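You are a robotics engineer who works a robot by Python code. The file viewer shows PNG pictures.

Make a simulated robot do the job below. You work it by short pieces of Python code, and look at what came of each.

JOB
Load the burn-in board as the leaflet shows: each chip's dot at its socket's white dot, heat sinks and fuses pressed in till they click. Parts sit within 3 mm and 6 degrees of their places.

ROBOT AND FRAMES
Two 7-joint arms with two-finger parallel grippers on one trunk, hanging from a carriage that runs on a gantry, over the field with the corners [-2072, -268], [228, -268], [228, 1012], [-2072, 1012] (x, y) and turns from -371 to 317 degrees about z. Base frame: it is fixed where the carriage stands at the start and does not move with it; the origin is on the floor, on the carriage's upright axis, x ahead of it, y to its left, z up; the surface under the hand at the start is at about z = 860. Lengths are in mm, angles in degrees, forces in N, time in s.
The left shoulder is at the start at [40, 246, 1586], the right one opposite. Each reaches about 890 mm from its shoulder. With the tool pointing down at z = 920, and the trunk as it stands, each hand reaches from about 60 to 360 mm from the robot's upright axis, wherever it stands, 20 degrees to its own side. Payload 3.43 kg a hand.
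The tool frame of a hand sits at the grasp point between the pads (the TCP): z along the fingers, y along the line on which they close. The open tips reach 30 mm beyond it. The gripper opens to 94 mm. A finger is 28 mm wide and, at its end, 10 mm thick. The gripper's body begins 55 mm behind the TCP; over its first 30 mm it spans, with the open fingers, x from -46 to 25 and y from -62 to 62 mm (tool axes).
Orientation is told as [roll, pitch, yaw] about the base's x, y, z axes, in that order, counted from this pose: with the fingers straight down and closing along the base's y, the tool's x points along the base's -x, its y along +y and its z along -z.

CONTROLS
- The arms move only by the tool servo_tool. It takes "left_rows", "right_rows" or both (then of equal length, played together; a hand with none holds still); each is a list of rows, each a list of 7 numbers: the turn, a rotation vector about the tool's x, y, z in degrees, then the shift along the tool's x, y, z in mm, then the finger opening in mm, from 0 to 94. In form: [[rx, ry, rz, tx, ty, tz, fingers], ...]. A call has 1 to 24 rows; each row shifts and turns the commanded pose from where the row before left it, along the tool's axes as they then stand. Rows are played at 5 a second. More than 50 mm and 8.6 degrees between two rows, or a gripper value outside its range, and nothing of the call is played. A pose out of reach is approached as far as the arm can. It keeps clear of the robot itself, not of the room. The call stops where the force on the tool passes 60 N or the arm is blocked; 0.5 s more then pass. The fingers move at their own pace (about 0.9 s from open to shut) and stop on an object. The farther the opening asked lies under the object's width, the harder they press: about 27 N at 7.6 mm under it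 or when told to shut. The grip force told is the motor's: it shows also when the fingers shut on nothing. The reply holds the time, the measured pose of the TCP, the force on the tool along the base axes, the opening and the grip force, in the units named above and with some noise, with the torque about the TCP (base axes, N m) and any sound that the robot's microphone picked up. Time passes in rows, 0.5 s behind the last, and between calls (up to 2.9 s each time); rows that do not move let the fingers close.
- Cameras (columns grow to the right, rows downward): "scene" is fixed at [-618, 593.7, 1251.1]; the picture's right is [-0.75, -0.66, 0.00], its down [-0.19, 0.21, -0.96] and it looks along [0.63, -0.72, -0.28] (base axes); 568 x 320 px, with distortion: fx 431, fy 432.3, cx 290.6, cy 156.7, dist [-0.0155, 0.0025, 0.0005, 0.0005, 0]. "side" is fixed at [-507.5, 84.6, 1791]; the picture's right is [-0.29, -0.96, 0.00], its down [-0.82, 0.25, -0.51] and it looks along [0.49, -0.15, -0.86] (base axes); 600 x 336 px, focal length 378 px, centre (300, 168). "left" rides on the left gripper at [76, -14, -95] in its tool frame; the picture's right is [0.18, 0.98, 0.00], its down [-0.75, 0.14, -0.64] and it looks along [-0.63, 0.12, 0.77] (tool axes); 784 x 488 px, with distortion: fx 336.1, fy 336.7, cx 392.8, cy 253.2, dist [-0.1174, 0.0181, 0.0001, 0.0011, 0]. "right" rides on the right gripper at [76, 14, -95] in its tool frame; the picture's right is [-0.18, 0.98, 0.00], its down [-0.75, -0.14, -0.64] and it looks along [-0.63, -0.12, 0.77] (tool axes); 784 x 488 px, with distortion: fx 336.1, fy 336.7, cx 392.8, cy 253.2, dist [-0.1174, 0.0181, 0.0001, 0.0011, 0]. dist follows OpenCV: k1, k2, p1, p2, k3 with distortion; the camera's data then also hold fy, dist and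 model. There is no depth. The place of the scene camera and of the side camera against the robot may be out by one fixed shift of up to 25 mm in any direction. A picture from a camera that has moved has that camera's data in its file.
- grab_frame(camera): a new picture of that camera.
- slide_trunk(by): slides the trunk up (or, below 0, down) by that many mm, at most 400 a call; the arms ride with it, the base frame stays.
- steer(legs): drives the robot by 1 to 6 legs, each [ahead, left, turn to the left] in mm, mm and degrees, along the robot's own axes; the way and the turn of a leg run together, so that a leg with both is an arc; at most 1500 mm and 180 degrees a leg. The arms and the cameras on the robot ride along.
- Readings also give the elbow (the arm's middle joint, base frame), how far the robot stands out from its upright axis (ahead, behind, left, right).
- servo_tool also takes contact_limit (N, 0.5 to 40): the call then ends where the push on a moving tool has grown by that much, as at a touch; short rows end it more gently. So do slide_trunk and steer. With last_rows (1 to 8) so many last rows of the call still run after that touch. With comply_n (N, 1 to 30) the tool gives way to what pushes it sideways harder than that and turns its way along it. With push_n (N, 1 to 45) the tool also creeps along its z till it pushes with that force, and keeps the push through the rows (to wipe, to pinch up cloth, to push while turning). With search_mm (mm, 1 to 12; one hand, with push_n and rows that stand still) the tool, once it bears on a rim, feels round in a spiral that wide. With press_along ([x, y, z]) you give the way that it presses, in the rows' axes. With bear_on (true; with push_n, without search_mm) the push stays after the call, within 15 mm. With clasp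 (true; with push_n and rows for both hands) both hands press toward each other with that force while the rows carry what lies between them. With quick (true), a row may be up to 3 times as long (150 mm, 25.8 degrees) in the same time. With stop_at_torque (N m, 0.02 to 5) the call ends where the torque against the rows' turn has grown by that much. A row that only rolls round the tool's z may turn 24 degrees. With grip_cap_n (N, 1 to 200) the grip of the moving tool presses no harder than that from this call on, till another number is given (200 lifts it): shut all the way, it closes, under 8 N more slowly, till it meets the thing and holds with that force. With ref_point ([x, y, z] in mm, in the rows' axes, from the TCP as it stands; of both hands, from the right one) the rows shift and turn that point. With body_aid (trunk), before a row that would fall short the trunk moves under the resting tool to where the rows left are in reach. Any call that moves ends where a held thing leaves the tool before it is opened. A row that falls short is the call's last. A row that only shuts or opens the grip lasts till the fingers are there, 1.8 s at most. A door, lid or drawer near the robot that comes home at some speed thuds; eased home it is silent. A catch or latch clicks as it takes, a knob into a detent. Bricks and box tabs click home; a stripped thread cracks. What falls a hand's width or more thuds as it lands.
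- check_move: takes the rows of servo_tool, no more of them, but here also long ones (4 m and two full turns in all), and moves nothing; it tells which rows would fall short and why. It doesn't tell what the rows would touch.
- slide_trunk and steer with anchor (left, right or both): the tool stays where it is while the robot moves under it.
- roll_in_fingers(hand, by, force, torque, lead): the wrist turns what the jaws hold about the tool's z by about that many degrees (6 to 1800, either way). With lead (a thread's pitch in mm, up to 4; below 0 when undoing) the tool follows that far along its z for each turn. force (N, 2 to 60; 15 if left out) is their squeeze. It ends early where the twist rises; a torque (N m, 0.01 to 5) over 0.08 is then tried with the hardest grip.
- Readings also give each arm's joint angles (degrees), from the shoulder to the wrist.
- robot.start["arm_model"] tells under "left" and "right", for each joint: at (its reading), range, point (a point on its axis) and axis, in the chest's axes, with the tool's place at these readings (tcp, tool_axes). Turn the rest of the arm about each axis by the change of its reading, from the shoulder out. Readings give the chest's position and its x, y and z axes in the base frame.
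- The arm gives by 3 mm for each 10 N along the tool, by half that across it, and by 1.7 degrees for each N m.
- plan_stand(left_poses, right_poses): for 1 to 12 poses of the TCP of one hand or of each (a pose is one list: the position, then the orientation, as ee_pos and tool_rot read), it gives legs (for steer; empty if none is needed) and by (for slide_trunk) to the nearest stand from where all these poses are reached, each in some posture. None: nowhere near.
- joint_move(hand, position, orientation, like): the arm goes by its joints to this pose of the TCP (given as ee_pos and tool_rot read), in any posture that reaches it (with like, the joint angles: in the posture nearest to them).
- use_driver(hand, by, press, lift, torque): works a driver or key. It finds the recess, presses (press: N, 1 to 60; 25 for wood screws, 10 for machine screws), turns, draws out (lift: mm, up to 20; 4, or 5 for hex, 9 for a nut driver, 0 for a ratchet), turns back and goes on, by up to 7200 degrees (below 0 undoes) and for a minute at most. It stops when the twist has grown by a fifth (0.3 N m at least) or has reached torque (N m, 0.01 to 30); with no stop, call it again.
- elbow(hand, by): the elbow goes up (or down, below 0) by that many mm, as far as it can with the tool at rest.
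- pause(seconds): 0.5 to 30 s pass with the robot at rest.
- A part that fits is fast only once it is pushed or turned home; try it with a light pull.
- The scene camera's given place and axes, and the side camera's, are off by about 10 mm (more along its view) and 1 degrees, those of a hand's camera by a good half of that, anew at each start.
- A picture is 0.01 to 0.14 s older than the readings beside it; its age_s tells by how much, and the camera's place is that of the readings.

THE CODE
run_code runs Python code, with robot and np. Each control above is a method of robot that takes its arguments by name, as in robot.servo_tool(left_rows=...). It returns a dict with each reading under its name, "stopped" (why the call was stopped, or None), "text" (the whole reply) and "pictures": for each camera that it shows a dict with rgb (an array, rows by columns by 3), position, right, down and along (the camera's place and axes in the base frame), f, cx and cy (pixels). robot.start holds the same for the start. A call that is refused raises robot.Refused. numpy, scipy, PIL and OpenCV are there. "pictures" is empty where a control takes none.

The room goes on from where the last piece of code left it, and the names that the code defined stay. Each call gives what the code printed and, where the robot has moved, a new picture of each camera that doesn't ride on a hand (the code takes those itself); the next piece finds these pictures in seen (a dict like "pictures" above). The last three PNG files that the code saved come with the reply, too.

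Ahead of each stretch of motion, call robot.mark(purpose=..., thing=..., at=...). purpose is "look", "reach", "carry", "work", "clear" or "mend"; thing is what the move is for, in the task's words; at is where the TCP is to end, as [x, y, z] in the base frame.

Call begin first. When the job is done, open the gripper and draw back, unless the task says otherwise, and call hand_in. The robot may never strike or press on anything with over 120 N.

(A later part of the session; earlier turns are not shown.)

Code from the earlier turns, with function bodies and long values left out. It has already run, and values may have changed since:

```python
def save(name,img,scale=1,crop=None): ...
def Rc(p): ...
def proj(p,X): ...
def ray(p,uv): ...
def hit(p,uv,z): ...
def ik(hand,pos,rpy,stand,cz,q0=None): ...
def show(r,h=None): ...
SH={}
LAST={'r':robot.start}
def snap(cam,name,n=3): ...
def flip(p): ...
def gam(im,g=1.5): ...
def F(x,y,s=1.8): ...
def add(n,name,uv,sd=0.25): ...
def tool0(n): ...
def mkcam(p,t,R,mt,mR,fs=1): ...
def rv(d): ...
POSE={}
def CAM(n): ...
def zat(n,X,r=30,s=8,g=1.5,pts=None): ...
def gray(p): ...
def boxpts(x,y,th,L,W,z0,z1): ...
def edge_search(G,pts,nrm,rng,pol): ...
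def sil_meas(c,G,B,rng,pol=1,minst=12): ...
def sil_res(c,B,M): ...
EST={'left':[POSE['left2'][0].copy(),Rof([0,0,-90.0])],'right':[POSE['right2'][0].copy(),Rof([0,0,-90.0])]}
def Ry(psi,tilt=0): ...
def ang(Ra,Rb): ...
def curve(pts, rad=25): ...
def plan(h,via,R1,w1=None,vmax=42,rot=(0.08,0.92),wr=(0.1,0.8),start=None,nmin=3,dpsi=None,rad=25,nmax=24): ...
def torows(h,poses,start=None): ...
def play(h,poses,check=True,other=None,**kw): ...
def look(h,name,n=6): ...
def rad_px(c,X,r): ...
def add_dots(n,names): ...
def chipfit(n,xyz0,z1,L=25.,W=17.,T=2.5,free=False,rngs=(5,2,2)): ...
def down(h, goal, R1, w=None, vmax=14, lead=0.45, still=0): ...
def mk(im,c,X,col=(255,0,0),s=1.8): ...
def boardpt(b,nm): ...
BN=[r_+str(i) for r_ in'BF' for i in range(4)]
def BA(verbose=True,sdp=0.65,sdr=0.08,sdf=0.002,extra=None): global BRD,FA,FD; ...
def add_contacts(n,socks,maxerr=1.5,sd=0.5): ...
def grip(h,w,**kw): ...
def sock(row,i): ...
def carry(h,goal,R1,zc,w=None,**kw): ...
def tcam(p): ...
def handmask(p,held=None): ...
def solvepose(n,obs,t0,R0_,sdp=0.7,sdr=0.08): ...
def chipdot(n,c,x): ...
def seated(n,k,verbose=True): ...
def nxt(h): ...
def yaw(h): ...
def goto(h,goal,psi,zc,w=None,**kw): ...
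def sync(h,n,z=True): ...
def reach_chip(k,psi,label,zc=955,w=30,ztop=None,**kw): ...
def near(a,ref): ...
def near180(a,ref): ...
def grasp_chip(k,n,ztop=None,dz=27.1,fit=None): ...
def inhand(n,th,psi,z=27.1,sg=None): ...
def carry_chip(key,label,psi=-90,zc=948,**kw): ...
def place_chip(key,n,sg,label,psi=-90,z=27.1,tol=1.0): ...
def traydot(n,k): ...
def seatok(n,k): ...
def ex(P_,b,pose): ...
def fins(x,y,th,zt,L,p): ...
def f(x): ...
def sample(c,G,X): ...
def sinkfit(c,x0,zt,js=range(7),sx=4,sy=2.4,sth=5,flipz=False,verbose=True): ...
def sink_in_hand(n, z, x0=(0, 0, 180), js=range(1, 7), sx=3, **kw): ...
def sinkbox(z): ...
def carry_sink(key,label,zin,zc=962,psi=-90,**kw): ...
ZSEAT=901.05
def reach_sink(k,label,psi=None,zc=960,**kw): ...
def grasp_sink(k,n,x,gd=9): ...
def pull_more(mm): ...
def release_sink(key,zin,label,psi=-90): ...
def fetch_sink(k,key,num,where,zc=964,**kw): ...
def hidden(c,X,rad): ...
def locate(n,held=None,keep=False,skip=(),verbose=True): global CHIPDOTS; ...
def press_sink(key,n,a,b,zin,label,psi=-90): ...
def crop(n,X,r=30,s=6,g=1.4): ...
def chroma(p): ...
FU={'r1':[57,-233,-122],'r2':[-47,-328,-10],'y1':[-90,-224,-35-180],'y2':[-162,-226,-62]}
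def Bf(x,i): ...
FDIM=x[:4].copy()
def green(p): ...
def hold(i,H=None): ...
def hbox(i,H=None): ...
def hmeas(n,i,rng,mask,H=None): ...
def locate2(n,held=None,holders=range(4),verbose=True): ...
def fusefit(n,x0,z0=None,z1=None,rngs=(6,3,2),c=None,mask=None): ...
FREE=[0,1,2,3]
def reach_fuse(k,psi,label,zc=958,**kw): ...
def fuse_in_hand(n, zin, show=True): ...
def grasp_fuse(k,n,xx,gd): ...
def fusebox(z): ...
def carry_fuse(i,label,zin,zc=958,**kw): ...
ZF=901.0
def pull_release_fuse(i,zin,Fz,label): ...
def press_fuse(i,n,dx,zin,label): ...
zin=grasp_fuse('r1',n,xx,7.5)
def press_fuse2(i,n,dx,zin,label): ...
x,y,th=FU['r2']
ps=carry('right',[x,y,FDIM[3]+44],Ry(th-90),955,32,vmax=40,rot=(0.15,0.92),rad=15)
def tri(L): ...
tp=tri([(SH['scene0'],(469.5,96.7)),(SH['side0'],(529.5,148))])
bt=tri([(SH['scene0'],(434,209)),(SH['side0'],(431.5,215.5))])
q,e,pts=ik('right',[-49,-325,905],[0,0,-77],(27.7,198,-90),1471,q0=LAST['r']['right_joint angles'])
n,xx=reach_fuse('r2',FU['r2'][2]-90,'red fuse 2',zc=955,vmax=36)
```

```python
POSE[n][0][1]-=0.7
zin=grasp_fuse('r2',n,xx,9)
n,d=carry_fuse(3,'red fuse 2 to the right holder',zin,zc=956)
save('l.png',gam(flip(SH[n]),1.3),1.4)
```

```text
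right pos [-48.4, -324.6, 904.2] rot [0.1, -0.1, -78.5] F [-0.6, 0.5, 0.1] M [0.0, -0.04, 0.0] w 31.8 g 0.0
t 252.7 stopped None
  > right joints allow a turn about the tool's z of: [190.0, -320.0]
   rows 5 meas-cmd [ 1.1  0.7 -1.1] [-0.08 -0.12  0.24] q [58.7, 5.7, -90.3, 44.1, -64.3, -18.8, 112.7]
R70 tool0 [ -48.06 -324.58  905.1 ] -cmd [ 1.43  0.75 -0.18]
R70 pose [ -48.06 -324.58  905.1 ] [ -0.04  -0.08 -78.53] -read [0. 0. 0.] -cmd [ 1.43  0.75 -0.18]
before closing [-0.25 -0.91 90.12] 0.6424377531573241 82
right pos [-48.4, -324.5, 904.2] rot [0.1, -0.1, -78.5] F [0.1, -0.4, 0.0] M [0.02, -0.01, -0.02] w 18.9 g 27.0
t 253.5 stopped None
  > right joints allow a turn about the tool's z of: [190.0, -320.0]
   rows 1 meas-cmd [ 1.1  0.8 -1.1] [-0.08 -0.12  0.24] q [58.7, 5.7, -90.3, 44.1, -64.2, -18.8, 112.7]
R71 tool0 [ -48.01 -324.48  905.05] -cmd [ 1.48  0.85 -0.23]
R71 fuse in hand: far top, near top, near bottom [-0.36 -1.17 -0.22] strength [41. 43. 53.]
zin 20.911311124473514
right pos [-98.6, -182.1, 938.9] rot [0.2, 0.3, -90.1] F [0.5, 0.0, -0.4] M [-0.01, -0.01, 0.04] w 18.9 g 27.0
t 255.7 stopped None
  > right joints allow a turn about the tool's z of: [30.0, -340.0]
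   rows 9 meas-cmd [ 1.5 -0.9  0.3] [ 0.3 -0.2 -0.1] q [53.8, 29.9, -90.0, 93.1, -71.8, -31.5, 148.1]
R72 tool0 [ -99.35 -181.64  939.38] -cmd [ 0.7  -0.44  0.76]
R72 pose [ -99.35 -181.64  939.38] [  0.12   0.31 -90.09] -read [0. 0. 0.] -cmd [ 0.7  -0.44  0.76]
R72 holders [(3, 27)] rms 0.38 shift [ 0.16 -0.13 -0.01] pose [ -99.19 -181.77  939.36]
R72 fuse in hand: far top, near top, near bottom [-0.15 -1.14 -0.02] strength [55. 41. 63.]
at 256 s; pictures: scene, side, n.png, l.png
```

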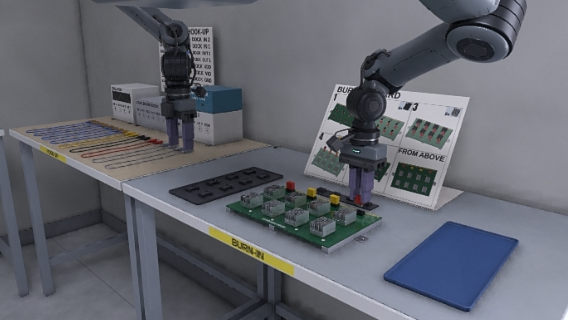

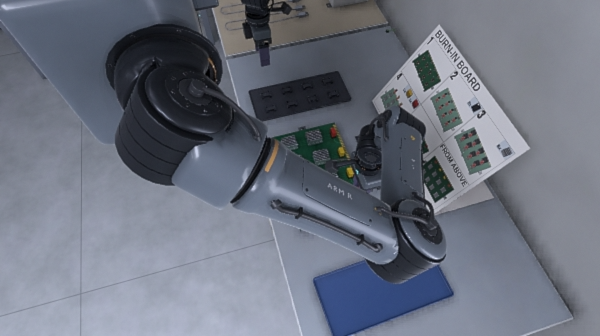

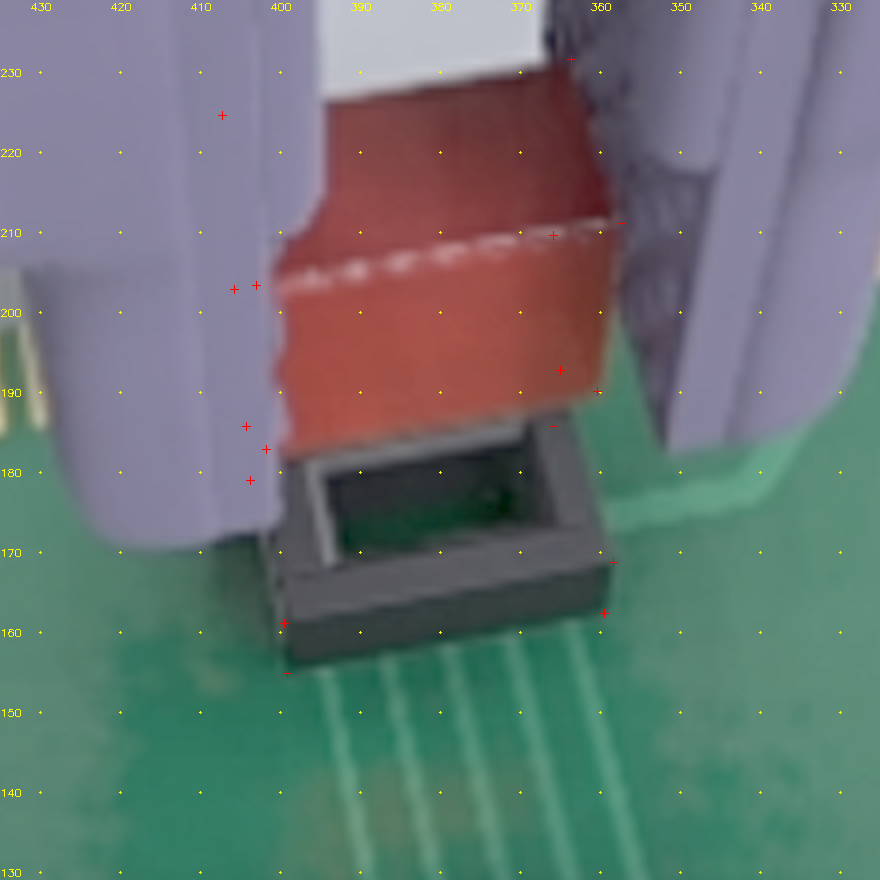

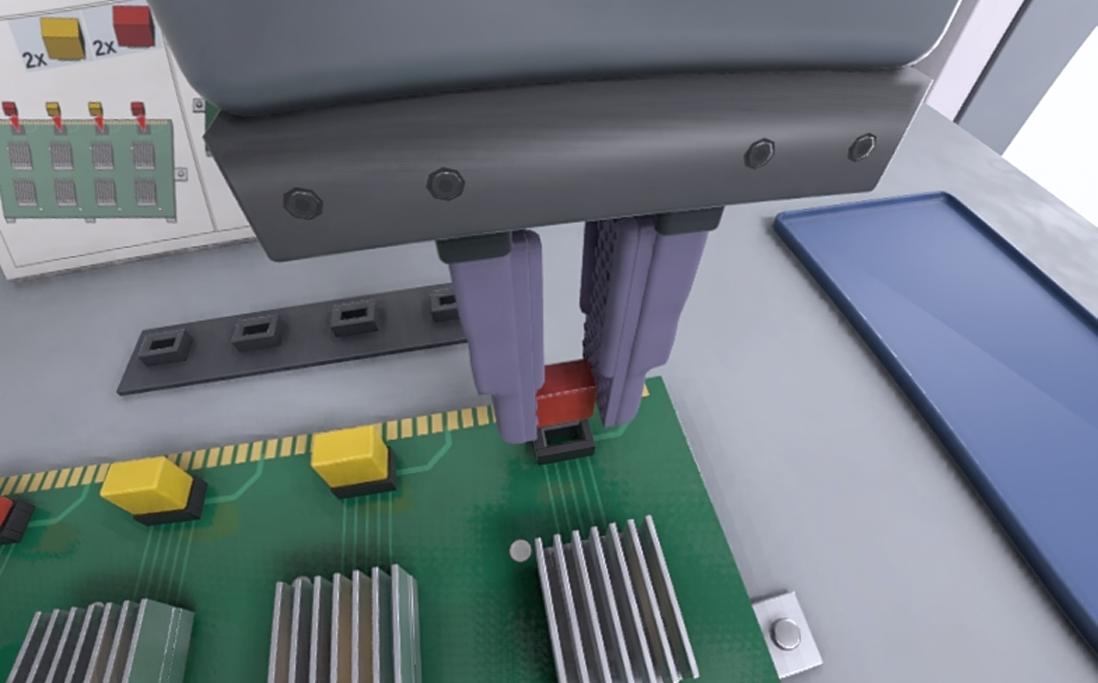

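```python
FREE[:]=[1,2,3]
locate2(n,fusebox(zin),holders=FREE)
n=press_fuse2(3,n,-0.25,zin,'red fuse 2')
```

```text
R72 pose [ -99.35 -181.64  939.38] [  0.12   0.31 -90.09] -read [0. 0. 0.] -cmd [ 0.7  -0.44  0.76]
R72 holders [(1, 43), (2, 30), (3, 26)] rms 0.15 shift [0.3  0.02 0.35] pose [ -99.05 -181.61  939.72]
right pos [-100.2, -181.2, 931.5] rot [-0.3, -0.1, -89.6] F [0.0, 1.1, -0.2] M [-0.04, -0.02, -0.05] w 18.9 g 27.2
t 256.8 stopped None
  > right joints allow a turn about the tool's z of: [30.0, -340.0]
   rows 3 meas-cmd [-0.2 -0.3  0.4] [-0.1  0.3  0.4] q [53.2, 29.5, -90.6, 91.9, -70.6, -32.3, 146.6]
R73 tool0 [-100.08 -181.74  931.56] -cmd [-0.13 -0.79  0.44]
R73 pose [-100.08 -181.74  931.56] [ -0.33  -0.08 -89.63] -read [0. 0. 0.] -cmd [-0.13 -0.79  0.44]
R73 holders [(1, 45), (2, 35), (3, 22)] rms 0.16 shift [ 0.52  0.61 -0.54] pose [ -99.56 -181.12  931.01]
peg off [ 0.13 -0.24]
right pos [-100.9, -181.5, 922.4] rot [-0.1, 0.2, -89.5] F [-1.7, 4.8, 17.2] M [0.17, 0.03, -0.01] w 18.9 g 26.9
t 258.5 stopped None
  > right joints allow a turn about the tool's z of: [30.0, -340.0]
  > heard: snap
   rows 8 meas-cmd [-0.8 -0.7  6.2] [0.2 0.1 0.5] q [52.5, 29.0, -90.8, 90.2, -69.2, -32.3, 145.0]
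right pos [-100.9, -181.3, 922.5] rot [-0.2, -0.1, -89.7] F [-0.4, 0.2, -3.0] M [-0.06, -0.02, -0.02] w 18.9 g 26.9
t 259.6 stopped None
  > right joints allow a turn about the tool's z of: [30.0, -340.0]
   rows 5 meas-cmd [-0.8 -0.5 -1.6] [-0.1  0.2  0.3] q [52.4, 29.2, -90.7, 90.5, -69.2, -32.6, 145.1]
pull -2.96
R74 tool0 [-100.52 -181.12  921.49] -cmd [-0.46 -0.36 -2.59]
R74 pose [-100.52 -181.12  921.49] [ -0.23  -0.07 -89.65] -read [0. 0. 0.] -cmd [-0.46 -0.36 -2.59]
R74 holders [(1, 46), (2, 37)] rms 0.26 shift [0.89 0.17 0.2 ] pose [ -99.62 -180.96  921.69]
top z 900.7766196079676
right pos [-98.6, -181.2, 922.8] rot [-0.2, -0.1, -89.7] F [0.6, 0.3, -0.7] M [-0.01, -0.02, -0.02] w 32.1 g 0.0
t 260.4 stopped None
  > right joints allow a turn about the tool's z of: [30.0, -340.0]
   rows 1 meas-cmd [ 1.5 -0.4 -1.3] [-0.1  0.2  0.3] q [52.4, 29.2, -90.6, 90.7, -69.3, -32.6, 145.3]
R75 tool0 [ -99.42 -181.07  922.64] -cmd [ 0.64 -0.31 -1.44]
R75 pose [ -99.42 -181.07  922.64] [ -0.25  -0.1  -89.66] -read [0. 0. 0.] -cmd [ 0.64 -0.31 -1.44]
R75 holders [(1, 45), (2, 38)] rms 0.18 shift [ 0.2  -0.04  0.39] pose [ -99.22 -181.11  923.04]
fuse off [ 0.15  0.43 -0.06] 0.6067730345033729 82
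at 260 s; pictures: scene, side, m.png
```

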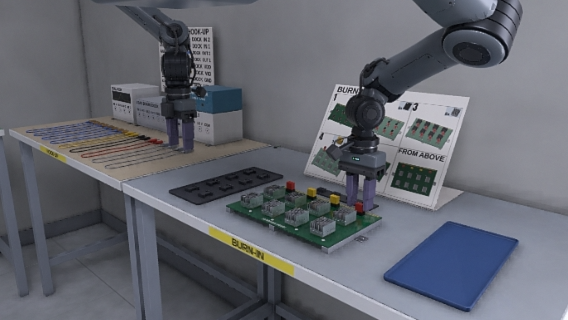

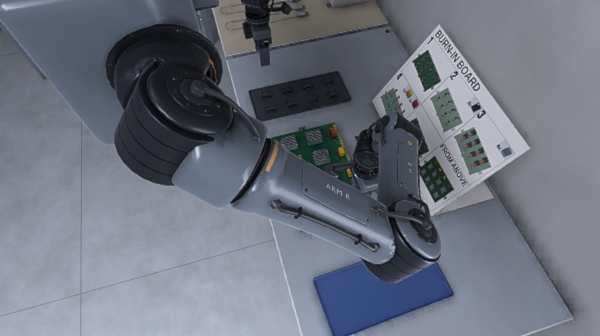

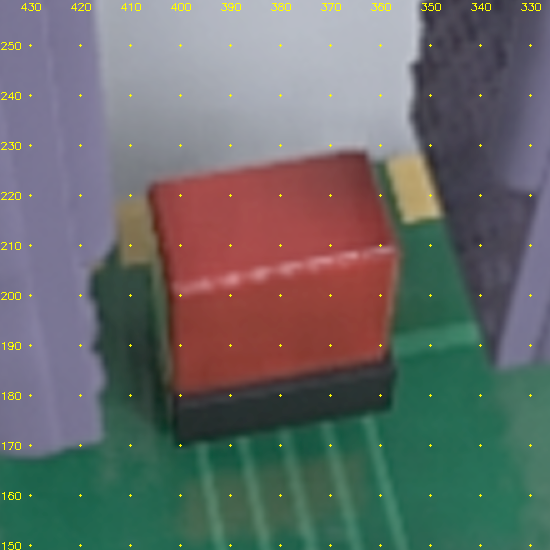

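```python
t=EST['right'][0]; ok=None
for goal,psi in(([-130,-70,1060],-90),([-130,-70,1060],-70),([-130,-90,1050],-60),([-120,-130,1050],-70)):
    ps=plan('right',[[t[0],t[1],990],goal],Ry(psi),94,vmax=36,rot=(0.25,0.95),wr=(0.3,0.8),rad=22)
    c=robot.check_move(right_rows=torows('right',ps))['text']; print(goal,psi,c)
    if 'every row is in reach' in c: ok=(goal,psi,ps); break
robot.mark(purpose='clear',thing='the loaded burn-in board',at=ok[0])
r=play('right',ok[2]); show(r,'left')
n=nxt('right'); look('right',n,8); locate(n)
save('l.png',gam(flip(SH[n]),1.3),1.8)
p=snap('scene','sceneE',8); save('m.png',p['rgb'],5,(160,140,440,280))
c=CAM(n)
for k in BN:
    o=sock(k[0],int(k[1])); uv=proj(c,o+[0,0,25]); u,v=np.round(uv).astype(int)
    if 20<u<764 and 15<v<470 and not handmask(SH[n])[v-14:v+15,u-14:u+15].any():
        x,e1,e2,mv=sinkfit(c,[o[0],o[1],-90],ZSEAT,sx=3,sy=2,verbose=False); print(k,mv(x,e1,0,0)-[o[0],o[1],-90])
```

```text
[-130, -70, 1060] -90 right hand would fall short: row 6, 7 (row 6: joint 5, 7 at its end (1 is at the shoulder); short by 12.0 mm and 0.0 degrees; another posture of the arm reaches the last pose; with body_aid the robot looks for a place from which the rows are in reach)
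[-130, -70, 1060] -70 every row is in reach
right pos [-131.8, -69.2, 1058.6] rot [-0.3, -0.2, -69.7] F [0.6, -0.1, 0.4] M [0.01, -0.04, 0.03] w 94.0 g 0.0
t 262.5 stopped None
  > right joints allow a turn about the tool's z of: [10.0, -340.0]
   rows 8 meas-cmd [-1.8  0.8 -1.4] [-0.29  0.21  0.3 ] q [80.3, 36.7, -113.2, 132.3, -73.3, -25.2, 163.3]
left pos [398.3, -42.0, 1001.6] rot [0.3, 0.0, 90.2] F [-0.5, 0.4, -0.1] M [0.01, 0.0, 0.01] w 60.2 g 0.0
t 262.5 stopped None
  > right joints allow a turn about the tool's z of: [10.0, -340.0]
R76 tool0 [-131.15  -69.24 1058.92] -cmd [-1.15  0.76 -1.08]
R76 dots [('F0', [-0.1, 0.1]), ('F1', [0.0, 0.0]), ('F2', [0.1, -0.0]), ('F3', [-0.0, 0.0])] contacts 0 rms 0.05
R76 pose [-131.01  -69.67 1059.01] [ -0.31  -0.18 -69.76] -read [ 0.14 -0.43  0.09] -cmd [-1.01  0.33 -0.99]
B0 [ 0.2  -0.3   0.05]
B3 [-0.3   0.1  -0.25]
F0 [ 0.1  -0.07 -0.1 ]
F1 [-0.   -0.19 -0.25]
F2 [-0.1   0.07  0.2 ]
F3 [-0.2   0.16 -0.1 ]
at 262 s; pictures: scene, side, l.png, m.png
```

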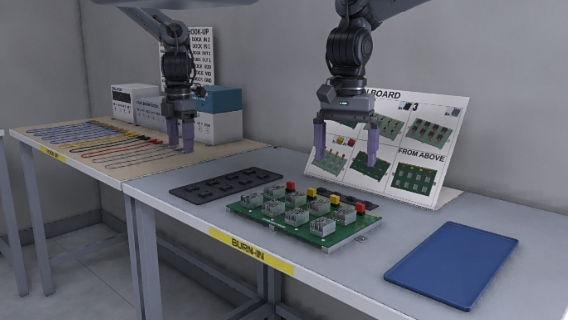

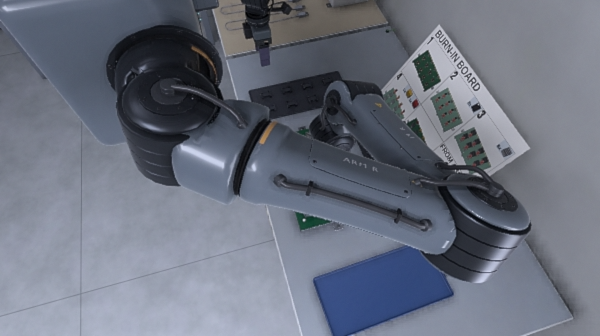

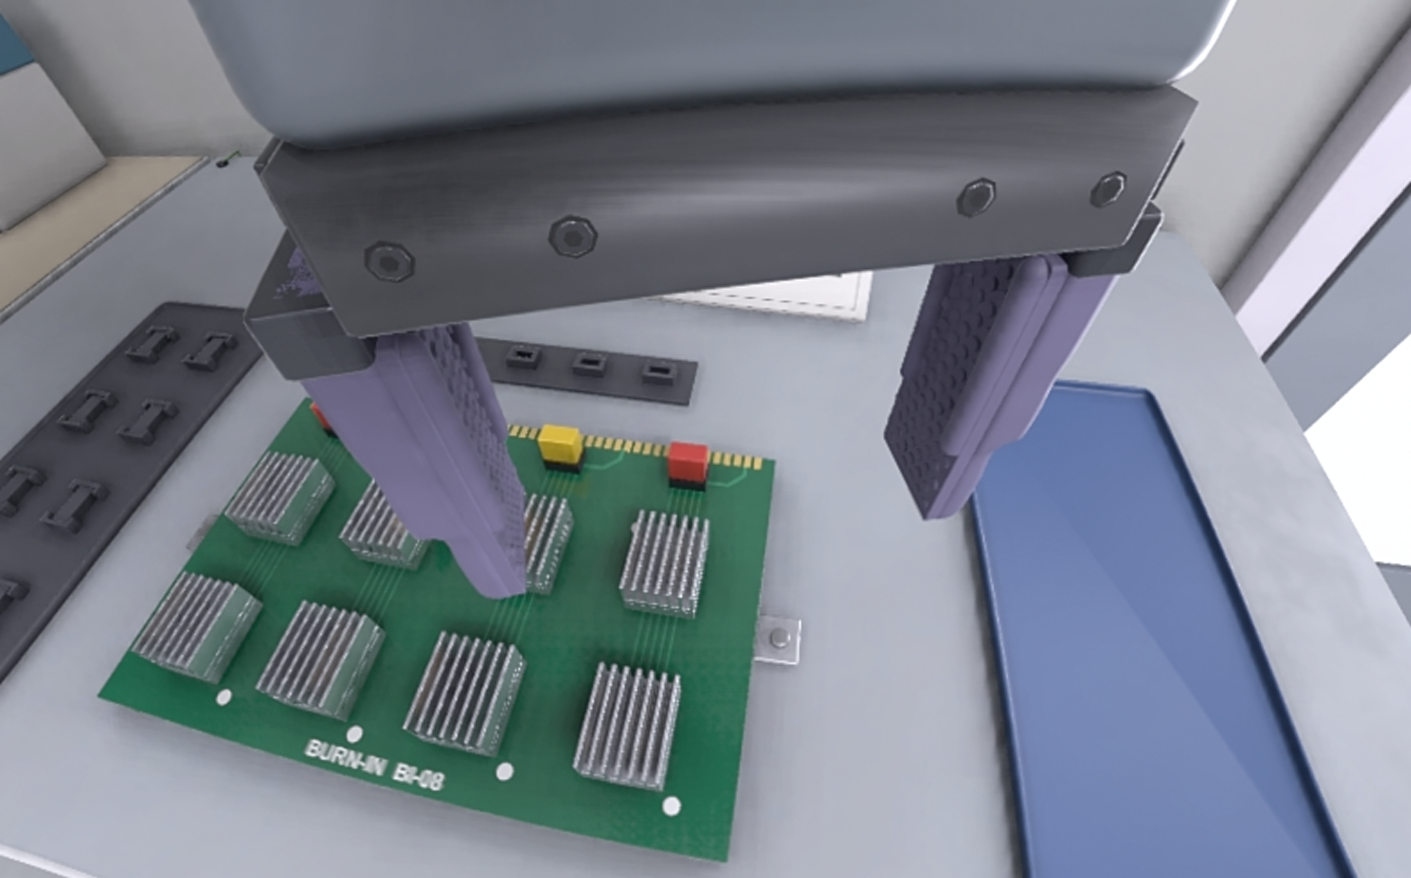

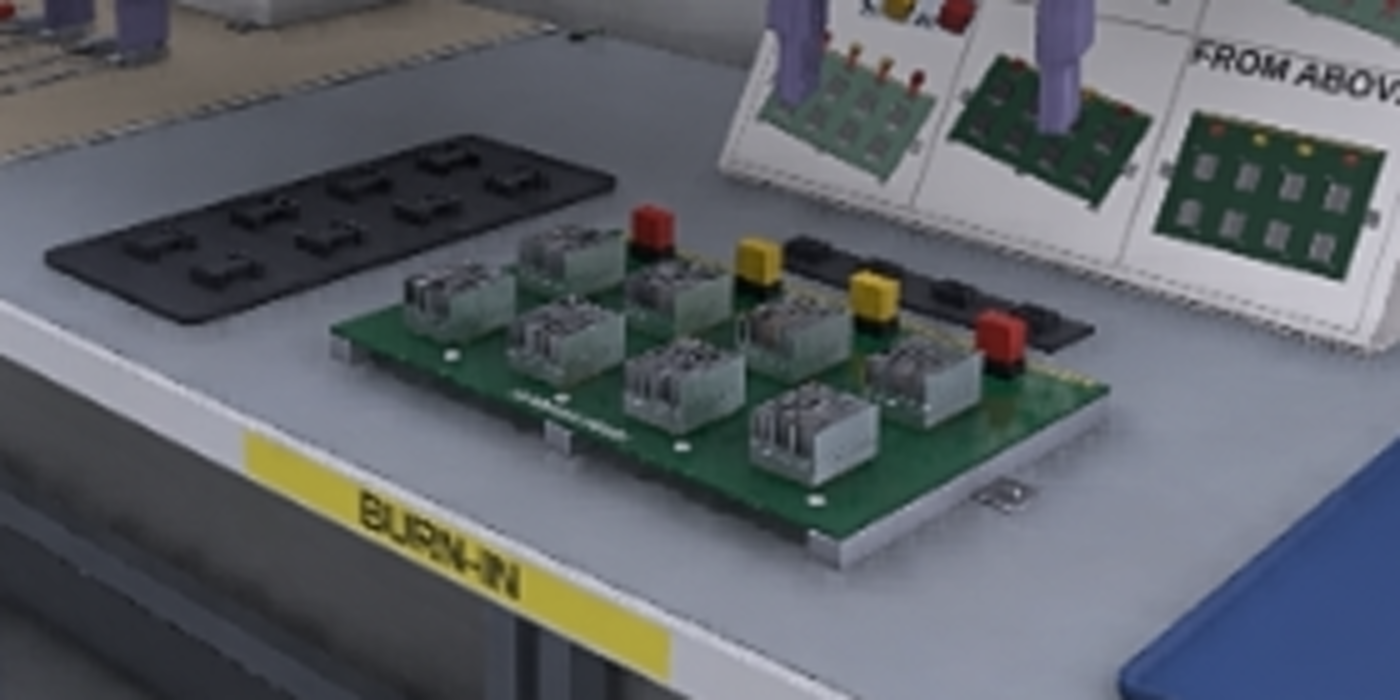

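Request:
hand_in()

```text
Handed in.
```

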